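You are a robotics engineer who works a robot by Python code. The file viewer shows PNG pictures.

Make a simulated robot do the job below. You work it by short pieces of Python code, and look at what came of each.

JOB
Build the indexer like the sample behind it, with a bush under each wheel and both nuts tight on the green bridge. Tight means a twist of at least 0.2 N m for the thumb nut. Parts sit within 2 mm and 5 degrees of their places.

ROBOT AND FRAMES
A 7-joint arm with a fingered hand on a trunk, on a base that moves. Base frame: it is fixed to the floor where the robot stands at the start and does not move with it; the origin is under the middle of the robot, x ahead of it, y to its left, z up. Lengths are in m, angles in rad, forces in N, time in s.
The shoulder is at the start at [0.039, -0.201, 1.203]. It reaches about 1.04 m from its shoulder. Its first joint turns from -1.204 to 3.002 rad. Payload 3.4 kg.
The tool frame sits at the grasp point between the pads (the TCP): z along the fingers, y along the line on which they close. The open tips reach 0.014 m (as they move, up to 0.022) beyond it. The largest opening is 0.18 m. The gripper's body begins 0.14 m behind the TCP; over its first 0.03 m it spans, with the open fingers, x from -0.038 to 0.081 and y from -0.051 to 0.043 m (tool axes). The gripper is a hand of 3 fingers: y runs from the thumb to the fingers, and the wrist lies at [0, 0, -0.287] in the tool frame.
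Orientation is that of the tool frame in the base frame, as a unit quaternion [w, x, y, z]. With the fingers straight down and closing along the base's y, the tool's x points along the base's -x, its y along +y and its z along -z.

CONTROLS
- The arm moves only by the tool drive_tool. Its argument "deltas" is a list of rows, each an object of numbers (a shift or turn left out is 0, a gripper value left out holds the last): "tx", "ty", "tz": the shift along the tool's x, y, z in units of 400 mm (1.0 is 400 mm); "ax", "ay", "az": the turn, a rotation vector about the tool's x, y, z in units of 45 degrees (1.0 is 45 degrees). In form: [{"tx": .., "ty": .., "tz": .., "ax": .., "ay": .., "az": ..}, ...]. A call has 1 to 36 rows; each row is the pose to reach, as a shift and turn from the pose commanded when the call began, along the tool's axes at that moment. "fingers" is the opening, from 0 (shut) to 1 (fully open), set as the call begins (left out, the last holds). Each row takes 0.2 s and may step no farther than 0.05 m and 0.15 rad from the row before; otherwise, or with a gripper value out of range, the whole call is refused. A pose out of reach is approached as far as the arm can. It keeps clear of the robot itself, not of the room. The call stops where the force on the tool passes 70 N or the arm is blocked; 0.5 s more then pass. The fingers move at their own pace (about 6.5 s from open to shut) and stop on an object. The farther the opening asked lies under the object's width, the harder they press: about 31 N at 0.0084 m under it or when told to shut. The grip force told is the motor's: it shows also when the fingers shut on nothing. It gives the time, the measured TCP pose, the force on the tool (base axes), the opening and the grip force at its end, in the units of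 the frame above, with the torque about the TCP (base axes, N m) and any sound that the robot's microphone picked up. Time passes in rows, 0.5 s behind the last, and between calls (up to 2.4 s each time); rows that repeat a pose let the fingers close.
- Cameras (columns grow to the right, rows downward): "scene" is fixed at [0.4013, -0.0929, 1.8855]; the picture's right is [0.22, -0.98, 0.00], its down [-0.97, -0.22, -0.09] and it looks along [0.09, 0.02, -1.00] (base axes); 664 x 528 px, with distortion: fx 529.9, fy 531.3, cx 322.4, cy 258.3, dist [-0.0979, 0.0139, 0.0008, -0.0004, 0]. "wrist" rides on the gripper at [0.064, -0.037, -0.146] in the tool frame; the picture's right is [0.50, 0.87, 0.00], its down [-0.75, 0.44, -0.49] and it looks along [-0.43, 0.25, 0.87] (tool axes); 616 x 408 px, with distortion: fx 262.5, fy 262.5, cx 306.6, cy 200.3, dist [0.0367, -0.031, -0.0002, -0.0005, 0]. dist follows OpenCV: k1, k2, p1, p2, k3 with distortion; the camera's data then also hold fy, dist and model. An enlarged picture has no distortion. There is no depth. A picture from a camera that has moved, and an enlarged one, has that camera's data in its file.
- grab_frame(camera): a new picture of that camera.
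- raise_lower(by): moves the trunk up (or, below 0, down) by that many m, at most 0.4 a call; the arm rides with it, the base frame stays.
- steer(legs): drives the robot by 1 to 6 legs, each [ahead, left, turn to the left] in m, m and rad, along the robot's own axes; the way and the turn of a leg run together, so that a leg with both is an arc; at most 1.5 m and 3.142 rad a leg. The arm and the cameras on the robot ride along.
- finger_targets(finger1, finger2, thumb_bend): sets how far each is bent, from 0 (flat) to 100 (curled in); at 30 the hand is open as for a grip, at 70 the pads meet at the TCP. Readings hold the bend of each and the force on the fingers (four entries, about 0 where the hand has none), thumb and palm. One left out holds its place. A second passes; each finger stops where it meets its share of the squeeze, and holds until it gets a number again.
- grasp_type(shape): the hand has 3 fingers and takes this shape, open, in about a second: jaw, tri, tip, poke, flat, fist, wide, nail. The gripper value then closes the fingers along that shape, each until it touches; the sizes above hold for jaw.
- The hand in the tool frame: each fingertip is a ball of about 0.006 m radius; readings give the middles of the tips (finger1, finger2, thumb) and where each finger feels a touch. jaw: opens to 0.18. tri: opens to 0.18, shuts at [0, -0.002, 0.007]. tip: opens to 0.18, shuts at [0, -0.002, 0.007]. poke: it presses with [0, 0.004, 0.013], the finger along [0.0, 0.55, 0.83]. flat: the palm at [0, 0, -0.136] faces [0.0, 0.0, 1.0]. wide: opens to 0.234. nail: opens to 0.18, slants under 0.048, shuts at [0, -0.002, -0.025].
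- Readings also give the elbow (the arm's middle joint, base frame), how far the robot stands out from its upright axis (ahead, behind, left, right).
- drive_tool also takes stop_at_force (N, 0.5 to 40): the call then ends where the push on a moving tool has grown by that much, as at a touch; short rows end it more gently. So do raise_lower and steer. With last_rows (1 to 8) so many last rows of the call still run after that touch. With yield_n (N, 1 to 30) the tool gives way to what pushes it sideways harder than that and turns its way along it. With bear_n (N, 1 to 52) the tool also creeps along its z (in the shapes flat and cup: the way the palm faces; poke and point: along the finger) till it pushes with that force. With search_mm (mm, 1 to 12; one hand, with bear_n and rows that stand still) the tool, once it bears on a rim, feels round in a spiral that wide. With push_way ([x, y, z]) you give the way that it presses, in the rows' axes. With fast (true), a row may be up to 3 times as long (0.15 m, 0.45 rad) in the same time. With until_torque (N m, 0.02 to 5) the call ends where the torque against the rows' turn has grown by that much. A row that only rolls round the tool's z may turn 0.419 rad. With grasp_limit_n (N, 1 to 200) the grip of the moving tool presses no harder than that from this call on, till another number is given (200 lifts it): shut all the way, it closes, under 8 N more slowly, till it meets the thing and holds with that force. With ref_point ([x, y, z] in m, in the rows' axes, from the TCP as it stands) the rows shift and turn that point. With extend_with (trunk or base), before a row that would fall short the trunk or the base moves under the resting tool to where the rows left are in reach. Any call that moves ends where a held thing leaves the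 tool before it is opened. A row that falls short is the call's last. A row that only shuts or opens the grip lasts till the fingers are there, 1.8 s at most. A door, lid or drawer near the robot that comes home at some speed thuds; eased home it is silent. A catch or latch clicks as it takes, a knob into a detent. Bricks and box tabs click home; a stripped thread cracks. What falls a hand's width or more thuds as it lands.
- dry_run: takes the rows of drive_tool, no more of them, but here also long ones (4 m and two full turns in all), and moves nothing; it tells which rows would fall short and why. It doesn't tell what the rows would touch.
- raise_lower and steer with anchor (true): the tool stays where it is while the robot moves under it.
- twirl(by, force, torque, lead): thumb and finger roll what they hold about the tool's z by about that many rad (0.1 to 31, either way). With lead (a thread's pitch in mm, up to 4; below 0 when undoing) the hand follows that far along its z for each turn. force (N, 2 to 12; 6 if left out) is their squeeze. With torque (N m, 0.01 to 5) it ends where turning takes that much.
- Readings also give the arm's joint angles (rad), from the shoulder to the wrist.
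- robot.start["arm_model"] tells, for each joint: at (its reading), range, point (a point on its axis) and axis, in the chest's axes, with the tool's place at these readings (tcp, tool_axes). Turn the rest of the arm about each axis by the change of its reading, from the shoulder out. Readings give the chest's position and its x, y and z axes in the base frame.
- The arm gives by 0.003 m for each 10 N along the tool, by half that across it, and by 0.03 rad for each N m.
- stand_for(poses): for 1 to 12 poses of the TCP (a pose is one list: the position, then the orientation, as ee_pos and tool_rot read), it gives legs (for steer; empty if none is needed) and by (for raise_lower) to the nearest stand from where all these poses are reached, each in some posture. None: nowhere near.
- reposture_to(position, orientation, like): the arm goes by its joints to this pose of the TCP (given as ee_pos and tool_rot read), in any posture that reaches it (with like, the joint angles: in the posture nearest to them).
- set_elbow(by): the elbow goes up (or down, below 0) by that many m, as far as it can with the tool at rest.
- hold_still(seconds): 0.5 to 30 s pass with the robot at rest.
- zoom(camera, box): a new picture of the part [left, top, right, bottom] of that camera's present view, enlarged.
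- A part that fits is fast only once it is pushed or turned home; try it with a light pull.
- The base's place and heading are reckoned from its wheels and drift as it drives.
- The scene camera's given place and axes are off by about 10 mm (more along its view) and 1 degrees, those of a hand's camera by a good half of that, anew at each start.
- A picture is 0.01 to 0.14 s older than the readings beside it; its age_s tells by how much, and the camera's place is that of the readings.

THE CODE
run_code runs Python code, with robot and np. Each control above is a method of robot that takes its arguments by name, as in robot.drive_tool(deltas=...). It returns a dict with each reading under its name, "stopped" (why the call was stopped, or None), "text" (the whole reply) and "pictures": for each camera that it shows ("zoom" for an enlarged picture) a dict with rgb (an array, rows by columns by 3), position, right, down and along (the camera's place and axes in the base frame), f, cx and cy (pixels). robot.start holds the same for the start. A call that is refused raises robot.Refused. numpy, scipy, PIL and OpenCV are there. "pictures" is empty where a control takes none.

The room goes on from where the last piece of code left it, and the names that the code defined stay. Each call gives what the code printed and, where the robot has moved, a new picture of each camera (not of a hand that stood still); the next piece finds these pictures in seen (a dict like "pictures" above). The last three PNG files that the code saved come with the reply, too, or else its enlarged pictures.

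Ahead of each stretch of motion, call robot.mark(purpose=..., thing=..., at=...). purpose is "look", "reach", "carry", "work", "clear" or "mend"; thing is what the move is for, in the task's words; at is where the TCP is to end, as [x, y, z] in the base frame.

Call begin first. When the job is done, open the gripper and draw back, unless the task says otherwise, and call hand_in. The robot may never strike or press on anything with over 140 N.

Request:
begin()

```text
The code runs in /workdir/runs/start0.
clock: 0.0
ee_pos: [0.3643, -0.3766, 1.1938]
tool_rot: [0.0, 0.001, 1.0, 0.0]
wrist_force: [0.3, 0.4, 0.4]
torque: [0.03, -0.03, 0.01]
finger_gap: 0.1798
gripper_force: 0.1
shape: jaw
bend: [30.0, 30.0, 30.0]
finger forces: [0.0, 0.0, 0.1, 0.1, 0.0, 0.0]
fingertips: [[0.083, 0.0483, 0.0073], [-0.083, 0.0481, 0.007], [-0.001, -0.0962, 0.007]]
joint angles: [0.15, 2.096, 0.265, 1.831, -0.967, 1.744, 1.932]
elbow: [0.0521, -0.5314, 1.4079]
trunk travel left (down, up): [-0.311, 0.232]
robot x, y, heading: [0.0014, -0.0037, -0.004]
stands out: [0.457, 0.255, 0.235, 0.62]
chest position: [0.0208, -0.0061, 1.2046]
chest axes: [[0.9979, 0.0004, -0.0648], [0.0, 1.0, 0.0056], [0.0648, -0.0056, 0.9979]]
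at 0 s; pictures: scene, wrist
```

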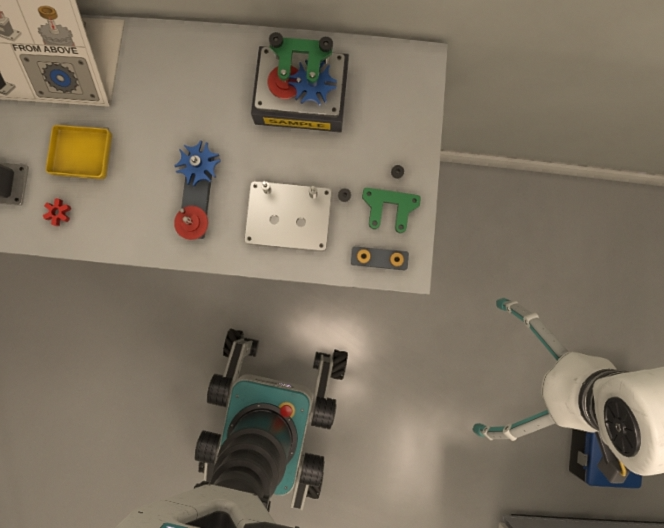

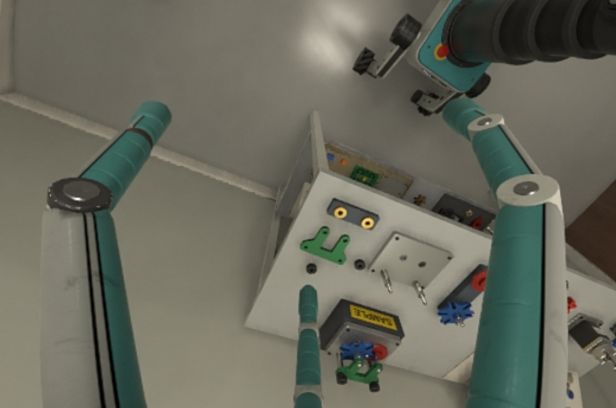

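```python
print(robot.start.keys())
for k,v in robot.start.items():
    if k not in('pictures','text'): print(k,v)
for c,p in robot.start['pictures'].items():
    print(c,{k:v for k,v in p.items() if k!='rgb'})
from PIL import Image
def zoom(cam,box,name):
    r=robot.zoom(camera=cam,box=box)
    p=r['pictures']['zoom']
    Image.fromarray(p['rgb']).save(name)
    print(name,p['rgb'].shape,{k:v for k,v in p.items() if k!='rgb'})
    return p
z_s=zoom('scene',[240,20,360,140],'a.png')
z_p=zoom('scene',[235,160,355,280],'b.png')
z_w=zoom('scene',[140,130,260,250],'c.png')
```

```text
dict_keys(['stopped', 'text', 'clock', 'ee_pos', 'tool_rot', 'wrist_force', 'torque', 'finger_gap', 'gripper_force', 'shape', 'bend', 'finger forces', 'fingertips', 'joint angles', 'elbow', 'trunk travel left (down, up)', 'robot x, y, heading', 'stands out', 'chest position', 'chest axes', 'pictures', 'arm_model'])
stopped None
clock 0.0
ee_pos [0.3643, -0.3766, 1.1938]
tool_rot [0.0, 0.001, 1.0, 0.0]
wrist_force [0.3, 0.4, 0.4]
torque [0.03, -0.03, 0.01]
finger_gap 0.1798
gripper_force 0.1
shape jaw
bend [30.0, 30.0, 30.0]
finger forces [0.0, 0.0, 0.1, 0.1, 0.0, 0.0]
fingertips [[0.083, 0.0483, 0.0073], [-0.083, 0.0481, 0.007], [-0.001, -0.0962, 0.007]]
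joint angles [0.15, 2.096, 0.265, 1.831, -0.967, 1.744, 1.932]
elbow [0.0521, -0.5314, 1.4079]
trunk travel left (down, up) [-0.311, 0.232]
robot x, y, heading [0.0014, -0.0037, -0.004]
stands out [0.457, 0.255, 0.235, 0.62]
chest position [0.0208, -0.0061, 1.2046]
chest axes [[0.9979, 0.0004, -0.0648], [0.0, 1.0, 0.0056], [0.0648, -0.0056, 0.9979]]
arm_model {'at': [0.15027, 2.09666, 0.26477, 1.83033, -0.96691, 1.74376, 1.93173], 'range': [[-1.15192, 2.96706], [-0.40143, 2.56563], [-2.56563, 2.56563], [0.03491, 2.51327], [-2.86234, 2.86234], [-2.00713, 2.00713], [-3.00197, 3.00197]], 'point': [[0.0178, -0.1194, 0.0012], [0.0178, -0.1943, 0.0016], [0.009, -0.2938, 0.0594], [0.018, -0.5217, 0.2062], [0.1265, -0.5076, 0.2507], [0.3226, -0.3611, 0.3037], [0.3261, -0.3616, 0.2488]], 'axis': [[-0.0004, -1.0, 0.0056], [-0.9885, -0.0005, -0.1514], [-0.0763, -0.8621, 0.501], [-0.3848, 0.489, 0.7828], [0.9086, 0.3498, 0.2281], [-0.3521, 0.9354, -0.032], [0.0649, -0.0097, -0.9978]], 'slides': [False, False, False, False, False, False, False], 'tcp': [0.3412, -0.3639, 0.0171], 'tool_axes': [[-0.9979, -0.0002, -0.0649], [0.0004, 1.0, -0.0097], [0.0649, -0.0097, -0.9978]]}
scene {'position': array([ 0.4013, -0.0929,  1.8855]), 'right': array([ 0.217 , -0.9762,  0.    ]), 'down': array([-0.9718, -0.216 , -0.0944]), 'along': array([ 0.0921,  0.0205, -0.9955]), 'f': 529.9, 'cx': 322.4, 'cy': 258.3, 'fy': 531.3, 'dist': array([-0.0979,  0.0139,  0.0008, -0.0004,  0.    ]), 'model': 'radial', 'age_s': 0.037}
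wrist {'position': array([ 0.3006, -0.4145,  1.3389]), 'right': array([-0.5002,  0.8659,  0.0023]), 'down': array([0.7545, 0.4346, 0.4917]), 'along': array([ 0.4247,  0.2477, -0.8708]), 'f': 262.5, 'cx': 306.6, 'cy': 200.3, 'fy': 262.5, 'dist': array([ 0.0367, -0.031 , -0.0002, -0.0005,  0.    ]), 'model': 'radial', 'age_s': 0.034}
a.png (524, 664, 3) {'position': array([ 0.4013, -0.0929,  1.8855]), 'right': array([ 0.217 , -0.9762,  0.    ]), 'down': array([-0.9718, -0.216 , -0.0944]), 'along': array([ 0.0921,  0.0205, -0.9955]), 'f': 2225.5, 'cx': 428.1, 'cy': 1021.8, 'age_s': 0.037}
b.png (524, 664, 3) {'position': array([ 0.4013, -0.0929,  1.8855]), 'right': array([ 0.217 , -0.9762,  0.    ]), 'down': array([-0.9718, -0.216 , -0.0944]), 'along': array([ 0.0921,  0.0205, -0.9955]), 'f': 2303.8, 'cx': 451.8, 'cy': 429.0, 'age_s': 0.037}
c.png (524, 664, 3) {'position': array([ 0.4013, -0.0929,  1.8855]), 'right': array([ 0.217 , -0.9762,  0.    ]), 'down': array([-0.9718, -0.216 , -0.0944]), 'along': array([ 0.0921,  0.0205, -0.9955]), 'f': 2273.8, 'cx': 864.4, 'cy': 559.0, 'age_s': 0.037}
at 0 s; pictures: a.png, b.png, c.png
```

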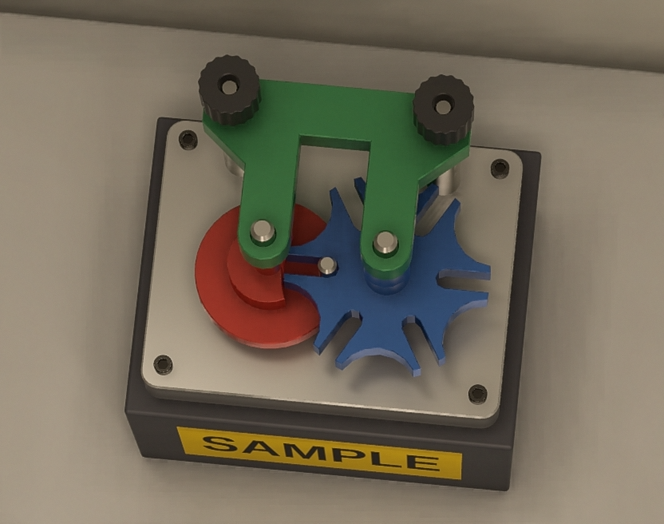

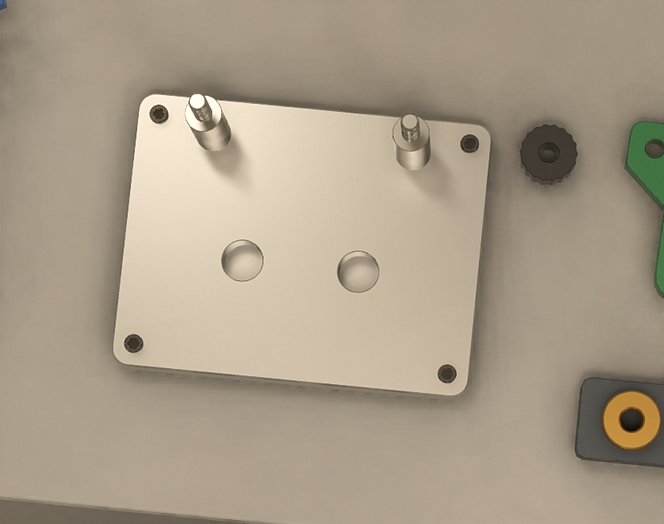

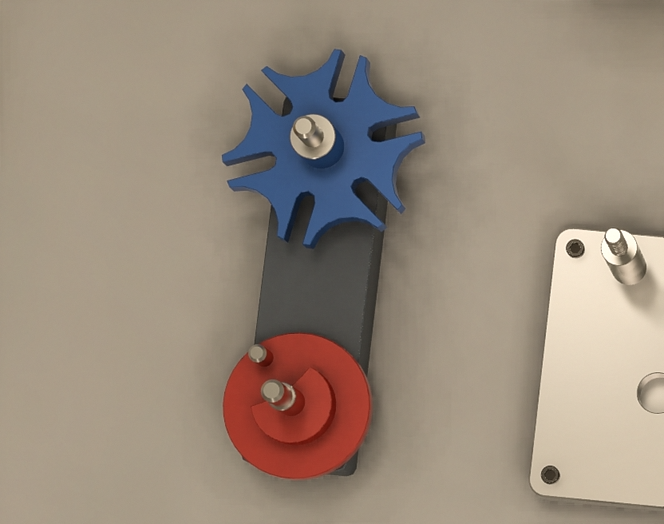

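```python
z_b=zoom('scene',[325,155,445,275],'a.png')
z_c=zoom('scene',[0,0,130,120],'b.png')
z_w1=zoom('wrist',[290,180,450,320],'c.png')
```

```text
a.png (524, 664, 3) {'position': array([ 0.4013, -0.0929,  1.8855]), 'right': array([ 0.217 , -0.9762,  0.    ]), 'down': array([-0.9718, -0.216 , -0.0944]), 'along': array([ 0.0921,  0.0205, -0.9955]), 'f': 2297.1, 'cx': 58.1, 'cy': 451.1, 'age_s': 0.037}
b.png (524, 664, 3) {'position': array([ 0.4013, -0.0929,  1.8855]), 'right': array([ 0.217 , -0.9762,  0.    ]), 'down': array([-0.9718, -0.216 , -0.0944]), 'along': array([ 0.0921,  0.0205, -0.9955]), 'f': 2072.8, 'cx': 1387.1, 'cy': 1074.3, 'age_s': 0.037}
c.png (411, 616, 3) {'position': array([ 0.3006, -0.4145,  1.3389]), 'right': array([-0.5002,  0.8659,  0.0023]), 'down': array([0.7545, 0.4346, 0.4917]), 'along': array([ 0.4247,  0.2477, -0.8708]), 'f': 773.9, 'cx': 122.6, 'cy': 59.7, 'age_s': 0.034}
at 0 s; pictures: a.png, b.png, c.png
```

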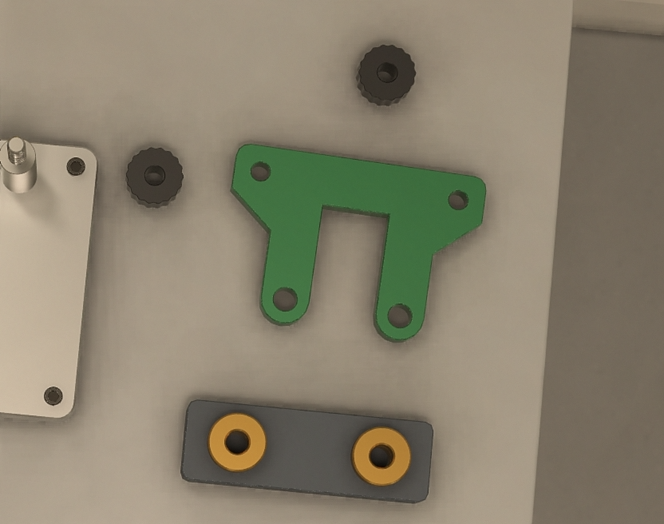

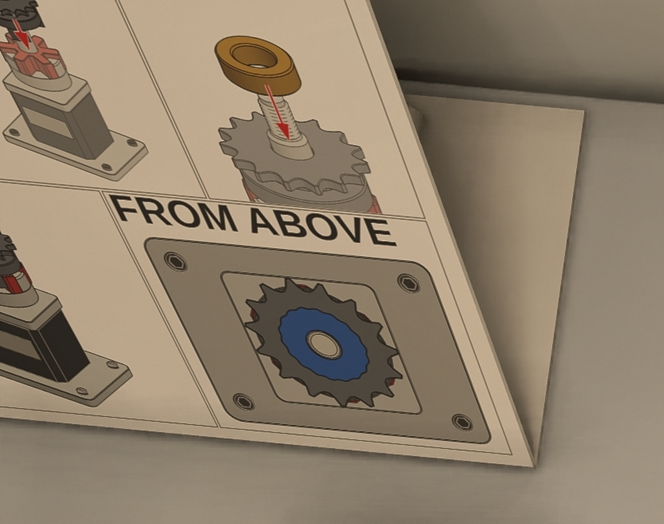

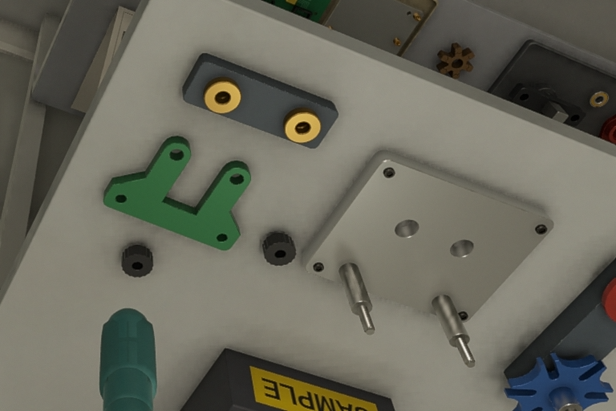

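```python
z_w2=zoom('wrist',[310,290,420,400],'a.png')
z_w3=zoom('wrist',[400,250,510,340],'b.png')
z_o=zoom('scene',[0,110,130,240],'c.png')
```

```text
a.png (411, 616, 3) {'position': array([ 0.3006, -0.4145,  1.3389]), 'right': array([-0.5002,  0.8659,  0.0023]), 'down': array([0.7545, 0.4346, 0.4917]), 'along': array([ 0.4247,  0.2477, -0.8708]), 'f': 989.7, 'cx': 89.3, 'cy': -335.6, 'age_s': 0.034}
b.png (411, 616, 3) {'position': array([ 0.3006, -0.4145,  1.3389]), 'right': array([-0.5002,  0.8659,  0.0023]), 'down': array([0.7545, 0.4346, 0.4917]), 'along': array([ 0.4247,  0.2477, -0.8708]), 'f': 1205.0, 'cx': -368.4, 'cy': -226.1, 'age_s': 0.034}
c.png (524, 664, 3) {'position': array([ 0.4013, -0.0929,  1.8855]), 'right': array([ 0.217 , -0.9762,  0.    ]), 'down': array([-0.9718, -0.216 , -0.0944]), 'along': array([ 0.0921,  0.0205, -0.9955]), 'f': 2032.6, 'cx': 1352.6, 'cy': 594.5, 'age_s': 0.037}
at 0 s; pictures: a.png, b.png, c.png
```

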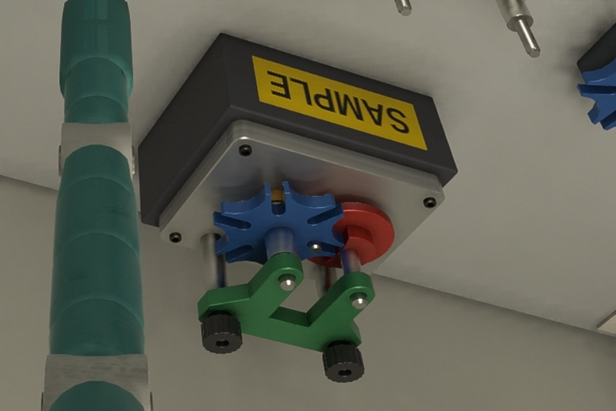

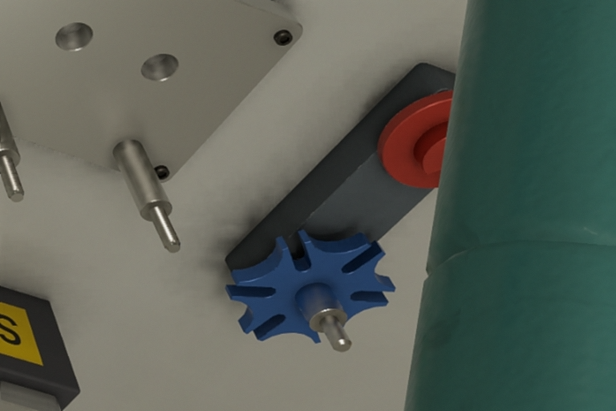

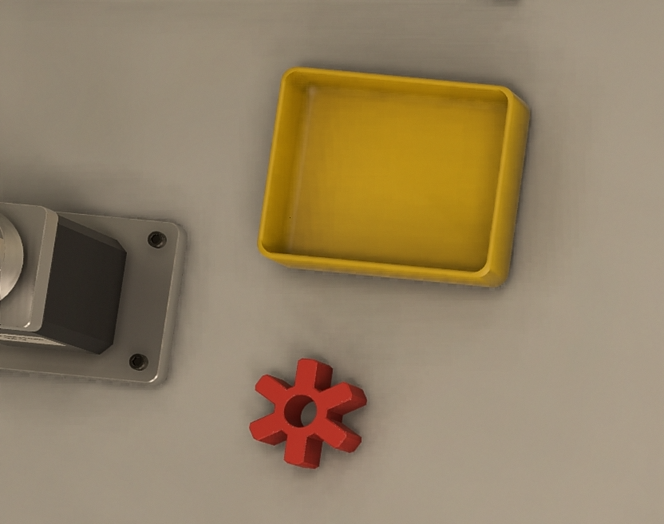

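```python
def zoom(cam,box,name=None,scale=1,quiet=True):
    r=robot.zoom(camera=cam,box=box)
    p=r['pictures']['zoom']
    if name:
        im=Image.fromarray(p['rgb'])
        if scale!=1: im=im.resize((int(im.width*scale),int(im.height*scale)),Image.LANCZOS)
        im.save(name)
    if not quiet: print(name,p['rgb'].shape,p['f'],p['cx'],p['cy'])
    return p
z_s2=zoom('scene',[262,48,342,112],'a.png',1.5,False)
z_s3=zoom('wrist',[332,332,398,396],'b.png',1.5,False)
z_b3=zoom('wrist',[320,190,386,234],'c.png',1.5,False)
```

```text
a.png (524, 664, 3) 4178.7 495.5 1683.3
b.png (411, 616, 3) 1705.7 -68.5 -848.9
c.png (411, 616, 3) 2451.7 -124.1 96.2
at 0 s; pictures: a.png, b.png, c.png
```

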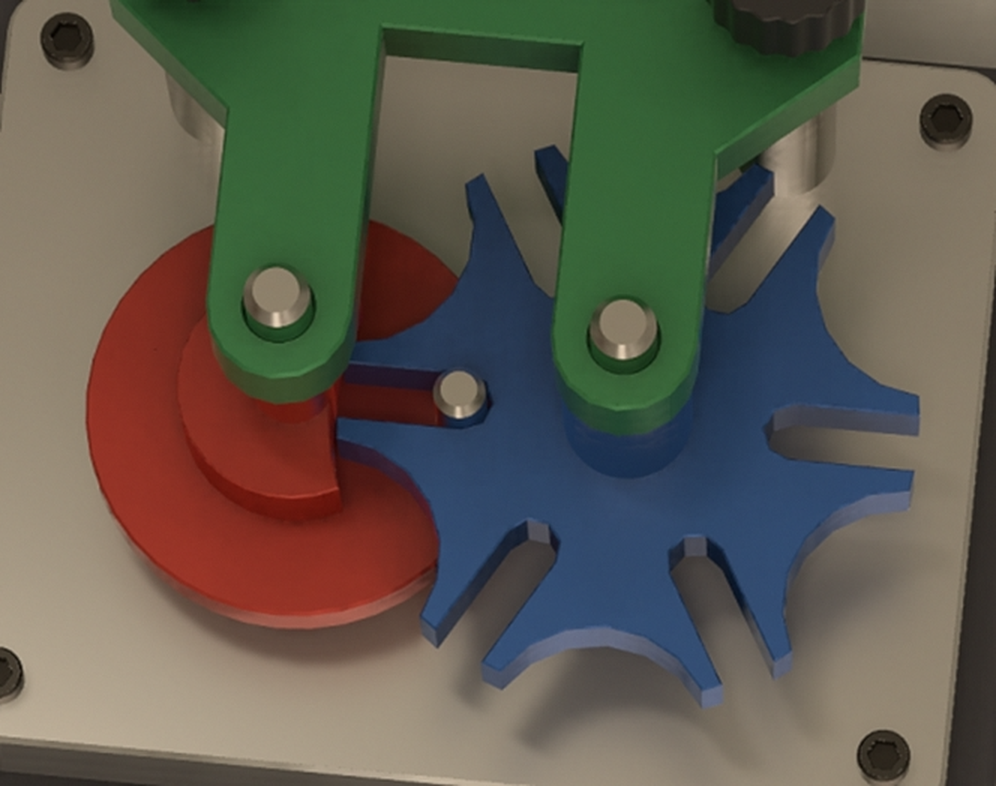

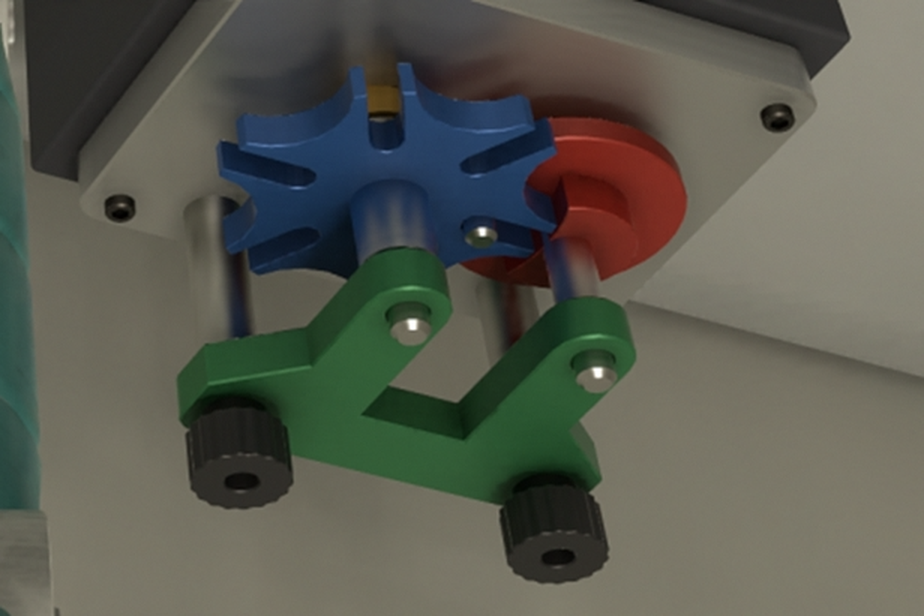

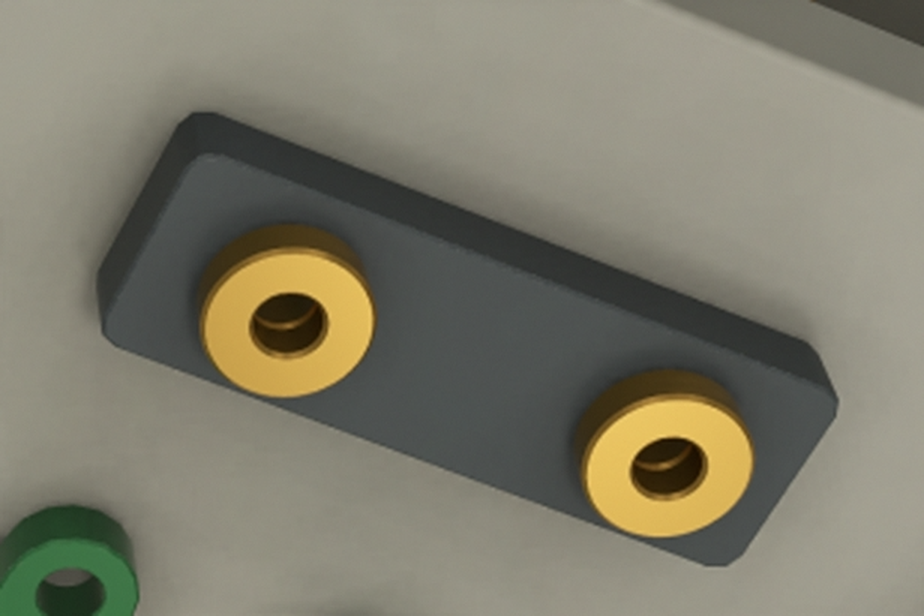

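```python
import cv2
from scipy.spatial.transform import Rotation as Rot
def Rcam(p): return np.stack([p['right'],p['down'],p['along']],1)
def ray(p,u,v):
    if 'dist' in p and p.get('dist') is not None:
        K=np.array([[p['f'],0,p['cx']],[0,p.get('fy',p['f']),p['cy']],[0,0,1]])
        x,y=cv2.undistortPoints(np.array([[[u,v]]],float),K,np.array(p['dist'],float))[0,0]
    else:
        x,y=(u-p['cx'])/p['f'],(v-p['cy'])/p['f']
    d=Rcam(p)@np.array([x,y,1.]); return np.array(p['position'],float),d/np.linalg.norm(d)
def onz(p,u,v,z):
    o,d=ray(p,u,v); return o+d*(z-o[2])/d[2]
def proj(p,X):
    X=np.atleast_2d(X); c=(X-p['position'])@Rcam(p)
    if 'dist' in p:
        K=np.array([[p['f'],0,p['cx']],[0,p.get('fy',p['f']),p['cy']],[0,0,1]])
        return cv2.projectPoints(c,np.zeros(3),np.zeros(3),K,np.array(p['dist'],float))[0][:,0]
    return np.stack([c[:,0]/c[:,2]*p['f']+p['cx'],c[:,1]/c[:,2]*p['f']+p['cy']],1)
def tri(*obs):
    A=np.zeros((3,3));b=np.zeros(3);rs=[ray(*o) for o in obs]
    for o,d in rs:
        M=np.eye(3)-np.outer(d,d);A+=M;b+=M@o
    X=np.linalg.solve(A,b)
    return X,[np.linalg.norm(np.cross(X-o,d)) for o,d in rs]
np.set_printoptions(precision=4,suppress=True,linewidth=150)
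pairs={'bushR':((z_b,381.5,456),(z_w1,223,97)),'bushL':((z_b,237,441.5),(z_w1,302.5,127.5)),
'holeR':((z_p,358,271.5),(z_w1,406.5,228.5)),'holeL':((z_p,242.5,260),(z_w1,461.5,248)),
'scrFR':((z_p,447,373.5),(z_w1,389,173)),'scrFL':((z_p,133.5,343),(z_w1,541,230)),'scrBR':((z_p,469.5,143.5),(z_w1,318,267.5)),
'postR':((z_p,409.5,121),(z_w1,369,331)),'postL':((z_p,197,100),(z_w1,470,363)),
'nut1':((z_b,154,175.5),(z_w1,280,253)),'nut2':((z_b,386.5,72),(z_w1,137,264)),
'brBL':((z_b,260,171.5),(z_w1,222,238)),'brBR':((z_b,458,200),(z_w1,121,198.5)),'brFL':((z_b,285,299),(z_w1,236.5,179)),'brFR':((z_b,399.5,315.5),(z_w1,176,155)),
'bluetop':((z_w,303,126),(z_w3,342,345)),
'S_blue':((z_s,386,241),(z_w2,288,283)),'S_red':((z_s,262,230),(z_w2,360,301)),'S_pin':((z_s,327,264.5),(z_w2,316,246)),
'S_nutR':((z_s,443,104),(z_w2,222,342)),'S_scrFR':((z_s,478,394),(z_w2,245,150)),'S_scrFL':((z_s,163,364),(z_w2,430,202)),
}
P0={}
for k,o in pairs.items():
    X,e=tri(*o);P0[k]=X;print(k,X,np.round(e,4))
```

```text
bushR [ 0.5196 -0.2094  0.8789] [0.0041 0.0041]
bushL [ 0.5119 -0.1462  0.8805] [0.004 0.004]
holeR [ 0.5507 -0.0147  0.8755] [0.0038 0.0038]
holeL [0.5444 0.0363 0.8761] [0.0039 0.0039]
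scrFR [ 0.5145 -0.0631  0.8769] [0.004 0.004]
scrFL [0.4975 0.0741 0.8794] [0.0038 0.0038]
scrBR [ 0.618  -0.0503  0.8761] [0.0035 0.0035]
postR [ 0.6089 -0.0264  0.937 ] [0.0032 0.0032]
postL [0.5978 0.0624 0.9378] [0.0035 0.0035]
nut1 [ 0.6219 -0.0851  0.8743] [0.0036 0.0036]
nut2 [ 0.6922 -0.177   0.8706] [0.0034 0.0034]
brBL [ 0.6354 -0.1312  0.8689] [0.0035 0.0035]
brBR [ 0.6428 -0.2207  0.866 ] [0.0036 0.0036]
brFL [ 0.581  -0.1542  0.8681] [0.0038 0.0038]
brFR [ 0.5854 -0.2058  0.8668] [0.0035 0.0035]
bluetop [0.6169 0.2042 0.93  ] [0.0032 0.0032]
S_blue [0.7986 0.0157 0.9887] [0.0028 0.0028]
S_red [0.7919 0.0673 0.9891] [0.0027 0.0027]
S_pin [0.7954 0.0419 0.9598] [0.0032 0.0032]
S_nutR [0.8568 0.0038 1.0007] [0.0021 0.0021]
S_scrFR [ 0.7628 -0.0327  0.9355] [0.0029 0.0029]
S_scrFL [0.7449 0.1053 0.9373] [0.0031 0.0031]
at 0 s; pictures: none, as the robot has not moved
```

```python
S={}
for k,(cx,cy) in {'plate':(288,215),'bush':(380,255),'bridge':(385,200),'blue':(197,163),'red':(191,222),'sample':(300,72)}.items():
    S[k]=zoom('scene',[cx-55,cy-44,cx+55,cy+44])
W0={}
for k,(cx,cy) in {'plate':(412,268),'bush':(340,235),'blue':(455,300),'sample':(360,360)}.items():
    W0[k]=zoom('wrist',[cx-60,cy-40,cx+60,cy+40])
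def save(p,name,s=1.5):
    im=Image.fromarray(p['rgb'] if isinstance(p,dict) else p); im.resize((int(im.width*s),int(im.height*s)),Image.LANCZOS).save(name)
save(S['plate'],'a.png');save(S['red'],'b.png');save(W0['plate'],'c.png')
def q2R(q): return Rot.from_quat([q[1],q[2],q[3],q[0]]).as_matrix()
def R2q(R):
    q=Rot.from_matrix(R).as_quat(); return [q[3],q[0],q[1],q[2]]
RD=np.diag([-1.,1,-1])
def Ryaw(deg): return Rot.from_euler('z',deg,degrees=True).as_matrix()@RD
def row(p0,R0,p,R):
    t=R0.T@(np.array(p)-p0)/0.4; a=Rot.from_matrix(R0.T@R).as_rotvec()/(np.pi/4)
    return dict(tx=float(t[0]),ty=float(t[1]),tz=float(t[2]),ax=float(a[0]),ay=float(a[1]),az=float(a[2]))
p0=np.array(robot.start['ee_pos']);R0=q2R(robot.start['tool_rot'])
for nm,p in {'bush':[0.52,-0.21,0.89],'holeL':[0.544,0.036,0.89],'blue':[0.617,0.204,0.92],'blueup':[0.617,0.204,1.0],'red':[0.50,0.19,0.92],'nut2':[0.69,-0.177,0.88],'postL':[0.6,0.062,0.95]}.items():
    for yaw in (-60,0,60,120):
        r=robot.dry_run(deltas=[row(p0,R0,np.array(p)+[0,0,0.08],Ryaw(yaw)),row(p0,R0,p,Ryaw(yaw))])
        print(nm,yaw,r['text'][:200].replace('\n',' | '))
```

```text
bush -60 would fall short: row 1, 2 (row 1: joint 2, 7 at its end (1 is at the shoulder); short by 0.023 m and 0.087 rad; another posture of the arm reaches the last pose; with extend_with the robot looks for 
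bush 0 every row is in reach | fingertips at the last pose, as now bent (base frame): [[0.436, -0.161, 0.884], [0.602, -0.161, 0.884], [0.519, -0.305, 0.884]]
bush 60 every row is in reach | fingertips at the last pose, as now bent (base frame): [[0.436, -0.257, 0.884], [0.518, -0.113, 0.884], [0.602, -0.257, 0.884]]
bush 120 every row is in reach | fingertips at the last pose, as now bent (base frame): [[0.519, -0.305, 0.884], [0.435, -0.161, 0.884], [0.602, -0.161, 0.884]]
holeL -60 would fall short: row 1, 2 (row 1: joint 2, 7 at its end (1 is at the shoulder); short by 0.192 m and 0.401 rad; another posture of the arm reaches the last pose; with extend_with the robot looks for 
holeL 0 would fall short: row 1, 2 (row 1: joint 1, 2 at its end (1 is at the shoulder); short by 0.116 m and 0.0 rad; another posture of the arm reaches the last pose; with extend_with the robot looks for a 
holeL 60 would fall short: row 1, 2 (row 1: joint 1, 2 at its end (1 is at the shoulder); short by 0.116 m and 0.244 rad; another posture of the arm reaches the last pose; with extend_with the robot looks for 
holeL 120 would fall short: row 1, 2 (row 1: joint 1, 2 at its end (1 is at the shoulder); short by 0.116 m and 0.489 rad; another posture of the arm reaches the last pose; with extend_with the robot looks for 
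blue -60 would fall short: row 1, 2 (row 1: joint 2, 7 at its end (1 is at the shoulder); short by 0.327 m and 0.524 rad; another posture of the arm reaches the last pose; with extend_with the robot looks for 
blue 0 would fall short: row 1, 2 (row 1: joint 2 at its end (1 is at the shoulder); short by 0.306 m and 0.0 rad; another posture of the arm reaches the last pose; with extend_with the robot looks for a pla
blue 60 would fall short: row 1, 2 (row 1: joint 2 at its end (1 is at the shoulder); short by 0.306 m and 0.489 rad; another posture of the arm reaches the last pose; with extend_with the robot looks for a p
blue 120 would fall short: row 1, 2 (row 1: joint 2 at its end (1 is at the shoulder); short by 0.306 m and 0.96 rad; another posture of the arm reaches the last pose; with extend_with the robot looks for a pl
blueup -60 would fall short: row 1, 2 (row 1: joint 2, 7 at its end (1 is at the shoulder); short by 0.317 m and 0.524 rad; another posture of the arm reaches the last pose; with extend_with the robot looks for 
blueup 0 would fall short: row 1, 2 (row 1: joint 2 at its end (1 is at the shoulder); short by 0.305 m and 0.0 rad; another posture of the arm reaches the last pose; with extend_with the robot looks for a pla
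blueup 60 would fall short: row 1, 2 (row 1: joint 2 at its end (1 is at the shoulder); short by 0.304 m and 0.506 rad; another posture of the arm reaches the last pose; with extend_with the robot looks for a p
blueup 120 would fall short: row 1, 2 (row 1: joint 2 at its end (1 is at the shoulder); short by 0.305 m and 0.977 rad; another posture of the arm reaches the last pose; with extend_with the robot looks for a p
red -60 would fall short: row 1, 2 (row 1: joint 2, 7 at its end (1 is at the shoulder); short by 0.304 m and 0.524 rad; another posture of the arm reaches the last pose; with extend_with the robot looks for 
red 0 would fall short: row 1, 2 (row 1: joint 1, 2 at its end (1 is at the shoulder); short by 0.25 m and 0.0 rad; another posture of the arm reaches the last pose; with extend_with the robot looks for a p
red 60 would fall short: row 1, 2 (row 1: joint 1, 2 at its end (1 is at the shoulder); short by 0.25 m and 0.419 rad; another posture of the arm reaches the last pose; with extend_with the robot looks for a
red 120 would fall short: row 1, 2 (row 1: joint 1, 2 at its end (1 is at the shoulder); short by 0.251 m and 0.855 rad; another posture of the arm reaches the last pose; with extend_with the robot looks for 
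nut2 -60 would fall short: row 1, 2 (row 1: joint 1, 2, 7 at its end (1 is at the shoulder); short by 0.039 m and 0.087 rad; another posture of the arm reaches the last pose; with extend_with the robot looks f
nut2 0 would fall short: row 1, 2 (row 1: joint 1, 2 at its end (1 is at the shoulder); short by 0.039 m and 0.0 rad; another posture of the arm reaches the last pose; with extend_with the robot looks for a 
nut2 60 would fall short: row 1, 2 (row 1: joint 1, 2 at its end (1 is at the shoulder); short by 0.039 m and 0.087 rad; another posture of the arm reaches the last pose; with extend_with the robot looks for 
nut2 120 would fall short: row 1, 2 (row 1: joint 1, 2 at its end (1 is at the shoulder); short by 0.041 m and 0.192 rad; another posture of the arm reaches the last pose; with extend_with the robot looks for 
postL -60 would fall short: row 1, 2 (row 1: joint 2, 7 at its end (1 is at the shoulder); short by 0.203 m and 0.419 rad; another posture of the arm reaches the last pose; with extend_with the robot looks for 
postL 0 would fall short: row 1, 2 (row 1: joint 1, 2 at its end (1 is at the shoulder); short by 0.164 m and 0.0 rad; another posture of the arm reaches the last pose; with extend_with the robot looks for a 
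postL 60 would fall short: row 1, 2 (row 1: joint 1, 2 at its end (1 is at the shoulder); short by 0.164 m and 0.314 rad; another posture of the arm reaches the last pose; with extend_with the robot looks for 
postL 120 would fall short: row 1, 2 (row 1: joint 1, 2 at its end (1 is at the shoulder); short by 0.163 m and 0.646 rad; another posture of the arm reaches the last pose; with extend_with the robot looks for
at 0 s; pictures: scene, wrist, a.png, b.png, c.png
```

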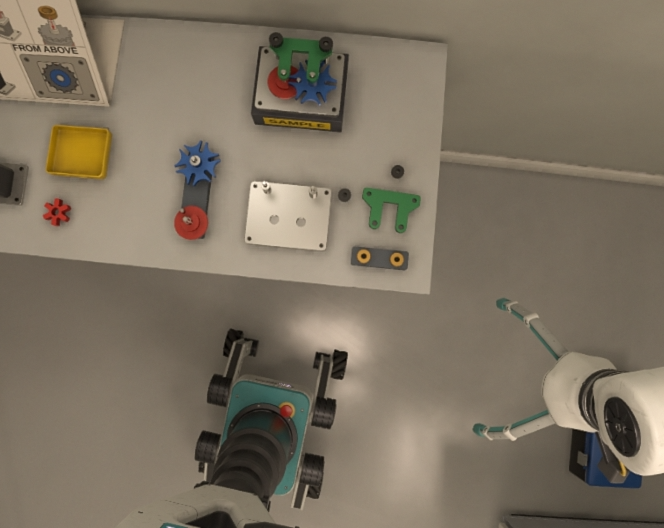

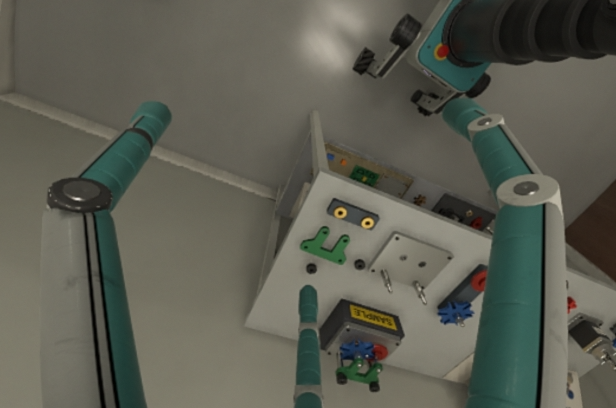

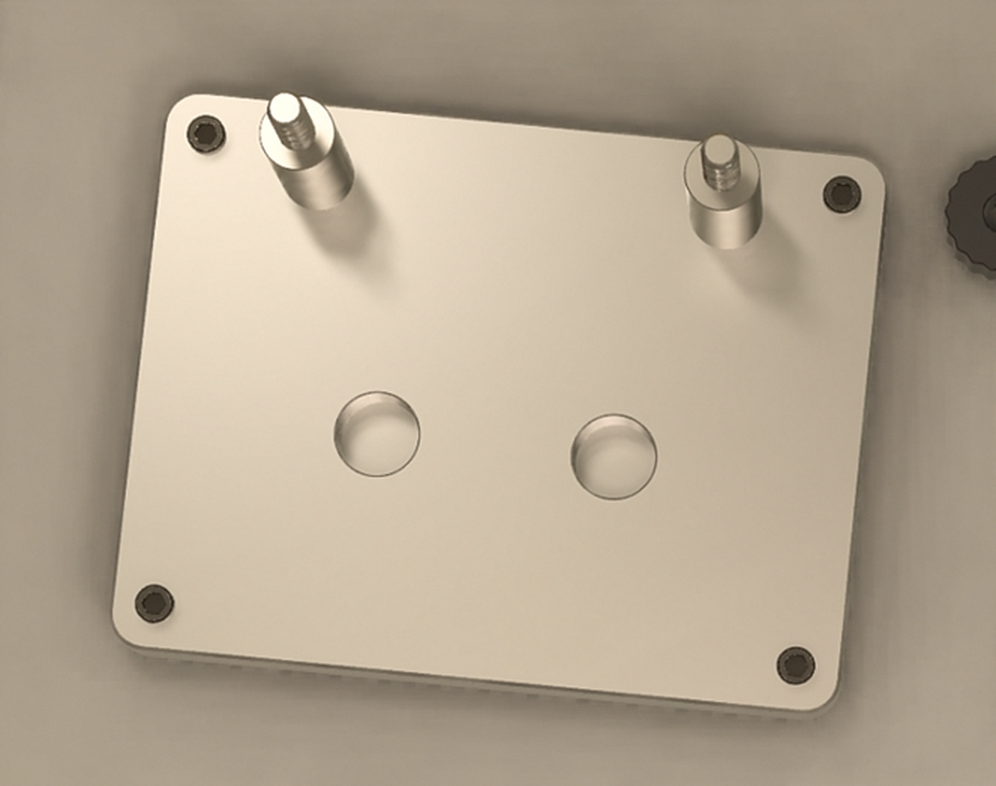

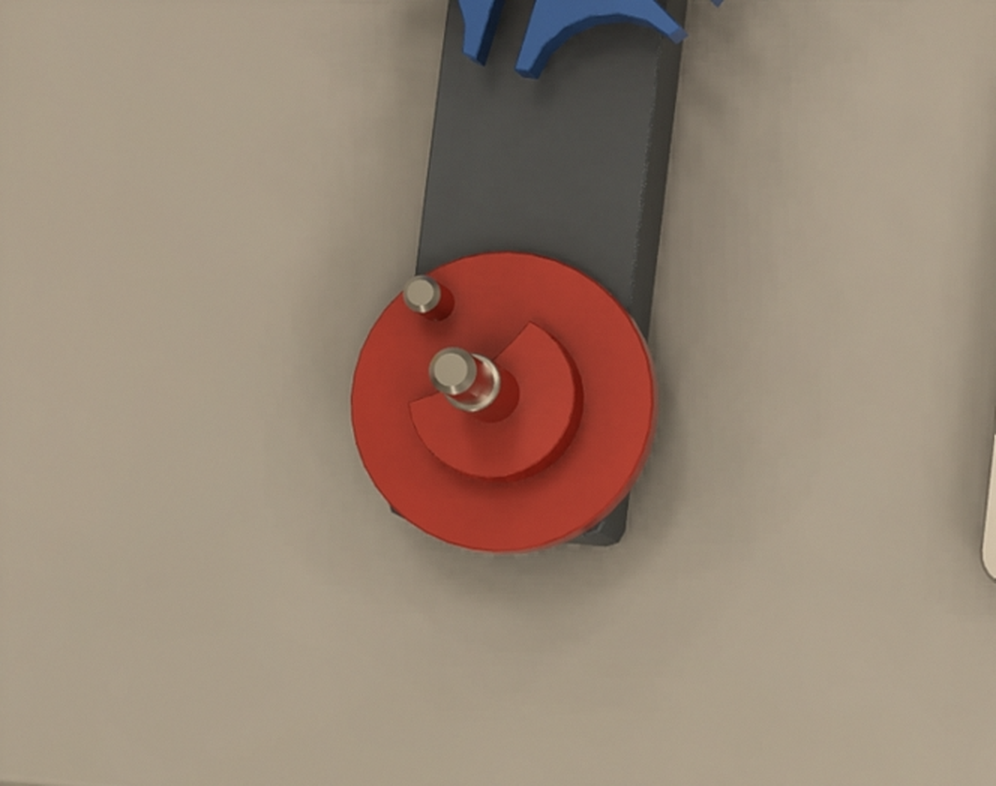

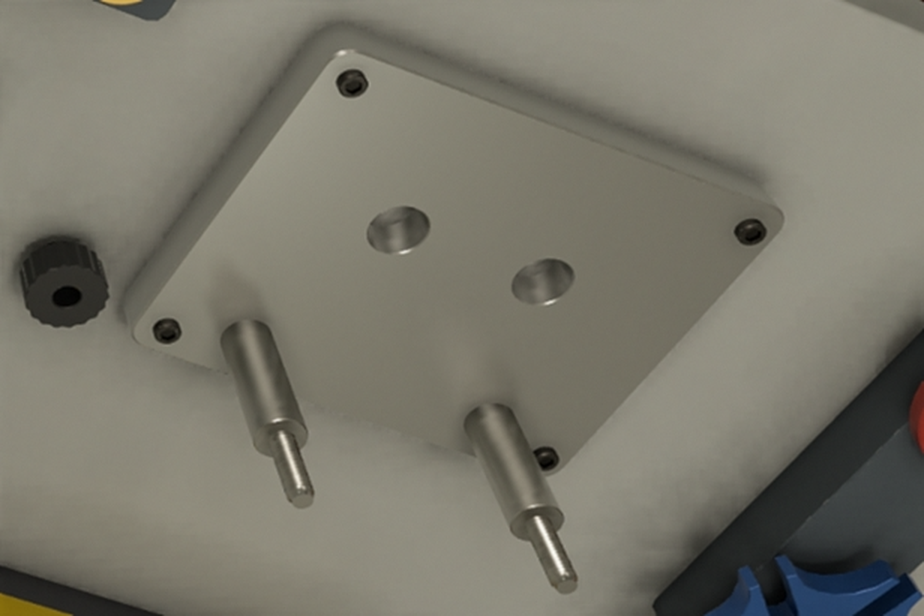

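```python
AM=robot.start['arm_model']
qat=np.array(AM['at']);rng=np.array(AM['range']);pts=np.array(AM['point']);axs=np.array(AM['axis']);axs/=np.linalg.norm(axs,axis=1)[:,None]
chest_p=np.array(robot.start['chest position']);chest_R=np.array(robot.start['chest axes']).T
def fk(q,cp=None,cR=None,all=False):
    cp=chest_p if cp is None else cp; cR=chest_R if cR is None else cR
    R=np.eye(3);t=np.zeros(3);J=[]
    for i in range(7):
        J.append(cp+cR@(R@pts[i]+t))
        Ri=Rot.from_rotvec(axs[i]*(q[i]-qat[i])).as_matrix()
        t=t+R@(pts[i]-Ri@pts[i]);R=R@Ri
    p=cp+cR@(R@np.array(AM['tcp'])+t);Rt=cR@R@np.array(AM['tool_axes']).T
    return (p,Rt,np.array(J)) if all else (p,Rt)
print(fk(qat,all=True))
from scipy.optimize import least_squares
def ik(p,R,q0,w=0.002,cp=None):
    def f(q):
        a,B=fk(q,cp); return np.r_[a-p,0.3*Rot.from_matrix(B@R.T).as_rotvec(),w*(q-q0)]
    s=least_squares(f,np.clip(q0,rng[:,0]+1e-3,rng[:,1]-1e-3),bounds=(rng[:,0],rng[:,1]))
    return s.x,np.linalg.norm(s.fun[:6])
work={'bush':[0.52,-0.21,0.89],'holeL':[0.544,0.036,0.89],'blue':[0.617,0.204,0.92],'blueup':[0.617,0.204,1.0],'red':[0.50,0.19,0.92],'nut2':[0.69,-0.177,0.88],'postL':[0.6,0.062,0.95]}
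for nm,p in work.items():
    for yaw in (0,60,120):
        q,e=ik(np.array(p),Ryaw(yaw),np.array([1.2,0.8,0.5,1.2,-0.5,1.5,1.0]))
        print(nm,yaw,q.round(2),round(e,4),fk(q,all=True)[2][3])
poses=[list(p)+R2q(Ryaw(y)) for p in work.values() for y in (30,)]
print(robot.stand_for(poses=poses)['text'])
r=robot.dry_run(deltas=[row(p0,R0,work['blue'],Ryaw(30))]);print(r['text'])
```

```text
(array([ 0.3624, -0.37  ,  1.1975]), array([[-1.    , -0.0002,  0.0001],
       [-0.0002,  1.0001, -0.0041],
       [-0.0001, -0.0041, -1.    ]]), array([[ 0.0386, -0.1255,  1.204 ],
       [ 0.0387, -0.2004,  1.204 ],
       [ 0.0336, -0.3002,  1.2616],
       [ 0.0521, -0.5289,  1.4063],
       [ 0.1633, -0.5151,  1.4437],
       [ 0.3624, -0.3688,  1.4847],
       [ 0.3623, -0.369 ,  1.4297]]))
bush 0 [ 0.97  0.74 -0.68  1.74 -2.02  2.01  2.25] 0.0 [ 0.2883 -0.4448  1.0397]
bush 60 [ 1.01  0.77 -0.75  1.73 -1.97  1.96  1.22] 0.0 [ 0.289  -0.4532  1.0541]
bush 120 [ 1.06  0.8  -0.83  1.73 -1.93  1.92  0.2 ] 0.0 [ 0.2897 -0.4602  1.0678]
holeL 0 [ 1.18  0.23 -0.95  1.46 -2.11  1.97  2.55] 0.0 [ 0.3892 -0.2621  1.0545]
holeL 60 [ 1.25  0.26 -1.06  1.45 -2.01  1.9   1.54] 0.0 [ 0.3958 -0.2732  1.0766]
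holeL 120 [ 1.3   0.28 -1.14  1.44 -1.95  1.84  0.51] 0.0 [ 0.3998 -0.2798  1.0929]
blue 0 [ 1.48 -0.25 -1.09  0.65 -2.08  1.75  2.38] 0.0 [ 0.4024 -0.0783  1.1611]
blue 60 [ 1.49 -0.24 -1.15  0.64 -2.02  1.73  1.34] 0.0001 [ 0.4035 -0.0798  1.1663]
blue 120 [ 1.51 -0.24 -1.19  0.64 -1.97  1.71  0.3 ] 0.0001 [ 0.4042 -0.0808  1.1704]
blueup 0 [ 1.61 -0.27 -1.07  0.6  -2.02  1.83  2.37] 0.0 [ 0.4024 -0.0712  1.2101]
blueup 60 [ 1.62 -0.26 -1.11  0.6  -1.97  1.81  1.33] 0.0001 [ 0.4028 -0.0725  1.2138]
blueup 120 [ 1.63 -0.26 -1.15  0.59 -1.93  1.8   0.29] 0.0001 [ 0.403  -0.0734  1.2168]
red 0 [ 1.32 -0.09 -1.09  1.25 -2.05  1.92  2.75] 0.0 [ 0.4053 -0.1377  1.1004]
red 60 [ 1.38 -0.07 -1.19  1.24 -1.95  1.85  1.73] 0.0 [ 0.4113 -0.1448  1.1198]
red 120 [ 1.42 -0.05 -1.25  1.24 -1.89  1.81  0.7 ] 0.0 [ 0.4147 -0.1489  1.1334]
nut2 0 [ 1.27  0.44 -0.87  1.01 -2.15  1.82  1.95] 0.0 [ 0.381  -0.3431  1.0969]
nut2 60 [ 1.31  0.46 -0.96  1.01 -2.07  1.78  0.92] 0.0 [ 0.3819 -0.3486  1.1077]
nut2 120 [ 1.34  0.48 -1.03  1.   -2.02  1.75 -0.11] 0.0 [ 0.3826 -0.3522  1.1163]
postL 0 [ 1.37  0.12 -0.99  1.17 -2.05  1.94  2.45] 0.0 [ 0.4152 -0.2212  1.1214]
postL 60 [ 1.42  0.15 -1.08  1.17 -1.97  1.89  1.43] 0.0 [ 0.4177 -0.2282  1.1361]
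postL 120 [ 1.45  0.16 -1.14  1.16 -1.91  1.86  0.39] 0.0 [ 0.4191 -0.2325  1.1469]
legs: [[0.075, 0.075, 0.0]]
by: 0.0
would fall short: row 1 (row 1: joint 1, 2 at its end (1 is at the shoulder); short by 0.313 m and 0.244 rad; another posture of the arm reaches the last pose; with extend_with the robot looks for a place from which the rows are in reach)
fingertips at the last pose, as now bent (base frame): [[0.519, 0.205, 0.914], [0.662, 0.289, 0.914], [0.663, 0.122, 0.914]]
at 0 s; pictures: scene, wrist
```

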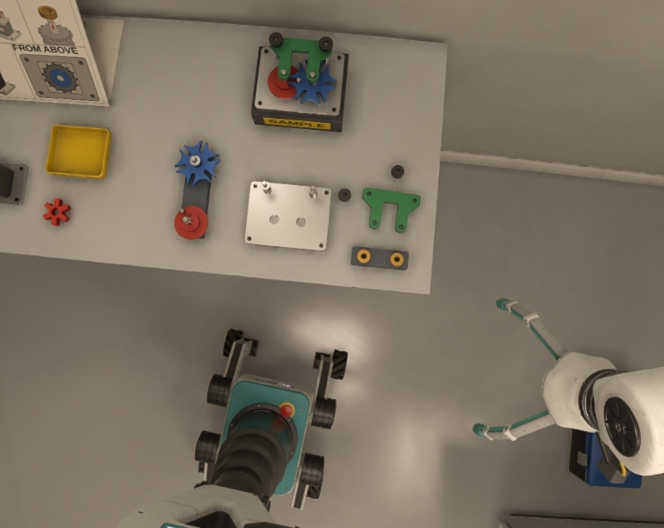

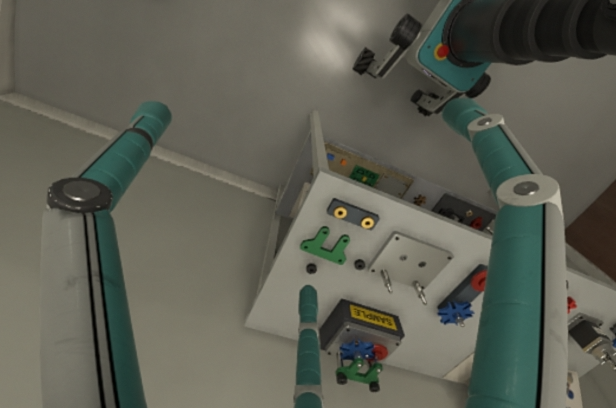

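```python
for nm,p in work.items():
    print(nm,[ (y,robot.stand_for(poses=[list(p)+R2q(Ryaw(y))])['text'].replace('\n',' ')) for y in (0,60,130)])
```

```text
bush [(0, 'legs: [] by: 0.0'), (60, 'legs: [] by: 0.0'), (130, 'legs: [] by: 0.0')]
holeL [(0, 'legs: [] by: 0.0'), (60, 'legs: [] by: 0.0'), (130, 'legs: [] by: 0.0')]
blue [(0, 'legs: [[0.075, 0.075, 0.0]] by: 0.0'), (60, 'legs: [[0.075, 0.075, 0.0]] by: 0.0'), (130, 'legs: [[0.075, 0.075, 0.0]] by: 0.0')]
blueup [(0, 'legs: [[0.075, 0.075, 0.0]] by: 0.0'), (60, 'legs: [[0.075, 0.075, 0.0]] by: 0.0'), (130, 'legs: [[0.075, 0.075, 0.0]] by: 0.0')]
red [(0, 'legs: [] by: 0.0'), (60, 'legs: [] by: 0.0'), (130, 'legs: [] by: 0.0')]
nut2 [(0, 'legs: [[0.075, 0.0, 0.0]] by: 0.0'), (60, 'legs: [[0.075, 0.0, 0.0]] by: 0.0'), (130, 'legs: [[0.075, 0.0, 0.0]] by: 0.0')]
postL [(0, 'legs: [] by: -0.1'), (60, 'legs: [] by: -0.1'), (130, 'legs: [] by: -0.1')]
at 0 s; pictures: scene, wrist
```

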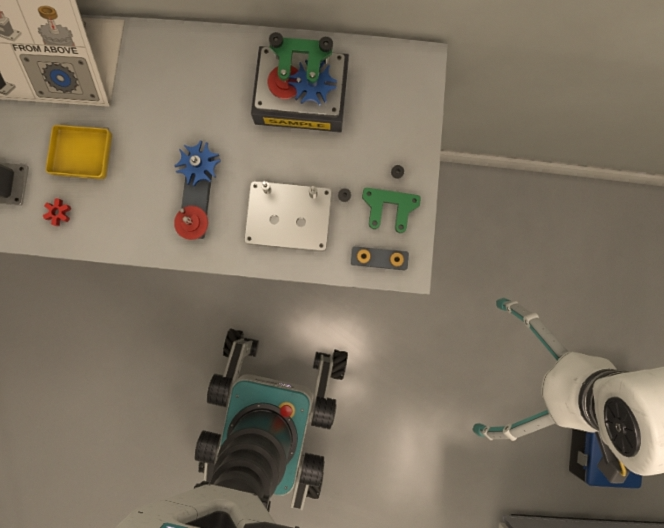

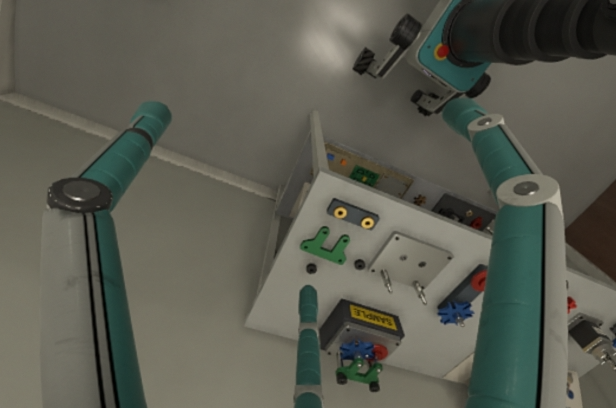

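```python
work.update({'bushup':[0.52,-0.21,0.98],'postup':[0.6,0.062,1.01],'redup':[0.5,0.19,1.0],'holeup':[0.544,0.036,1.0],'bridge':[0.63,-0.177,0.98]})
for sh in ([0.075,0.075,0],[0.09,0.12,0],[0.10,0.15,0],[0.1,0.12,0.05],[0.1,0.12,-0.05]):
    print(sh,[robot.stand_for(poses=[list(np.array(p)-sh)+R2q(Ryaw(y)) for p in work.values()])['text'].replace('\n',' ') for y in (10,100)])
sh=np.array([0.09,0.12,0])
for nm,p in work.items():
    q,e=ik(np.array(p)-sh,Ryaw(60),np.array([1.4,0.6,-1.2,1.4,-1.7,1.6,1.3]))
    print(nm,q.round(2),round(e,4),fk(q,all=True)[2][3]+sh)
```

```text
[0.075, 0.075, 0] ['legs: [] by: 0.0', 'legs: [] by: 0.0']
[0.09, 0.12, 0] ['legs: [] by: 0.0', 'legs: [] by: 0.0']
[0.1, 0.15, 0] ['legs: [] by: 0.0', 'legs: [] by: 0.0']
[0.1, 0.12, 0.05] ['legs: [] by: 0.0', 'legs: [] by: 0.0']
[0.1, 0.12, -0.05] ['legs: [] by: 0.0', 'legs: [] by: 0.0']
bush [ 1.29  1.31 -1.24  1.95 -1.65  1.6   1.15] 0.0 [ 0.2515 -0.4449  1.1708]
holeL [ 1.36  0.69 -1.29  1.89 -1.74  1.73  1.69] 0.0 [ 0.4362 -0.3003  1.1255]
blue [ 1.47  0.21 -1.32  1.41 -1.77  1.75  1.68] 0.0 [ 0.5075 -0.1308  1.1493]
blueup [ 1.59  0.19 -1.28  1.38 -1.67  1.84  1.69] 0.0 [ 0.5121 -0.1245  1.1953]
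red [ 1.43  0.29 -1.33  1.8  -1.72  1.79  2.  ] 0.0 [ 0.5001 -0.1594  1.1346]
nut2 [ 1.37  0.9  -1.25  1.38 -1.75  1.65  0.97] 0.0 [ 0.3858 -0.3624  1.1456]
postL [ 1.47  0.56 -1.26  1.68 -1.69  1.8   1.6 ] 0.0 [ 0.4675 -0.2599  1.1589]
bushup [ 1.41  1.29 -1.14  1.94 -1.55  1.79  1.16] 0.0 [ 0.2613 -0.4426  1.188 ]
postup [ 1.56  0.54 -1.23  1.65 -1.61  1.88  1.61] 0.0 [ 0.4733 -0.2539  1.1903]
redup [ 1.57  0.27 -1.28  1.77 -1.58  1.85  2.02] 0.0 [ 0.5076 -0.1529  1.1891]
holeup [ 1.53  0.66 -1.22  1.87 -1.57  1.87  1.72] 0.0 [ 0.4509 -0.2918  1.1815]
bridge [ 1.47  1.01 -1.18  1.6  -1.65  1.83  1.09] 0.0 [ 0.3577 -0.3902  1.1792]
at 0 s; pictures: scene, wrist
```

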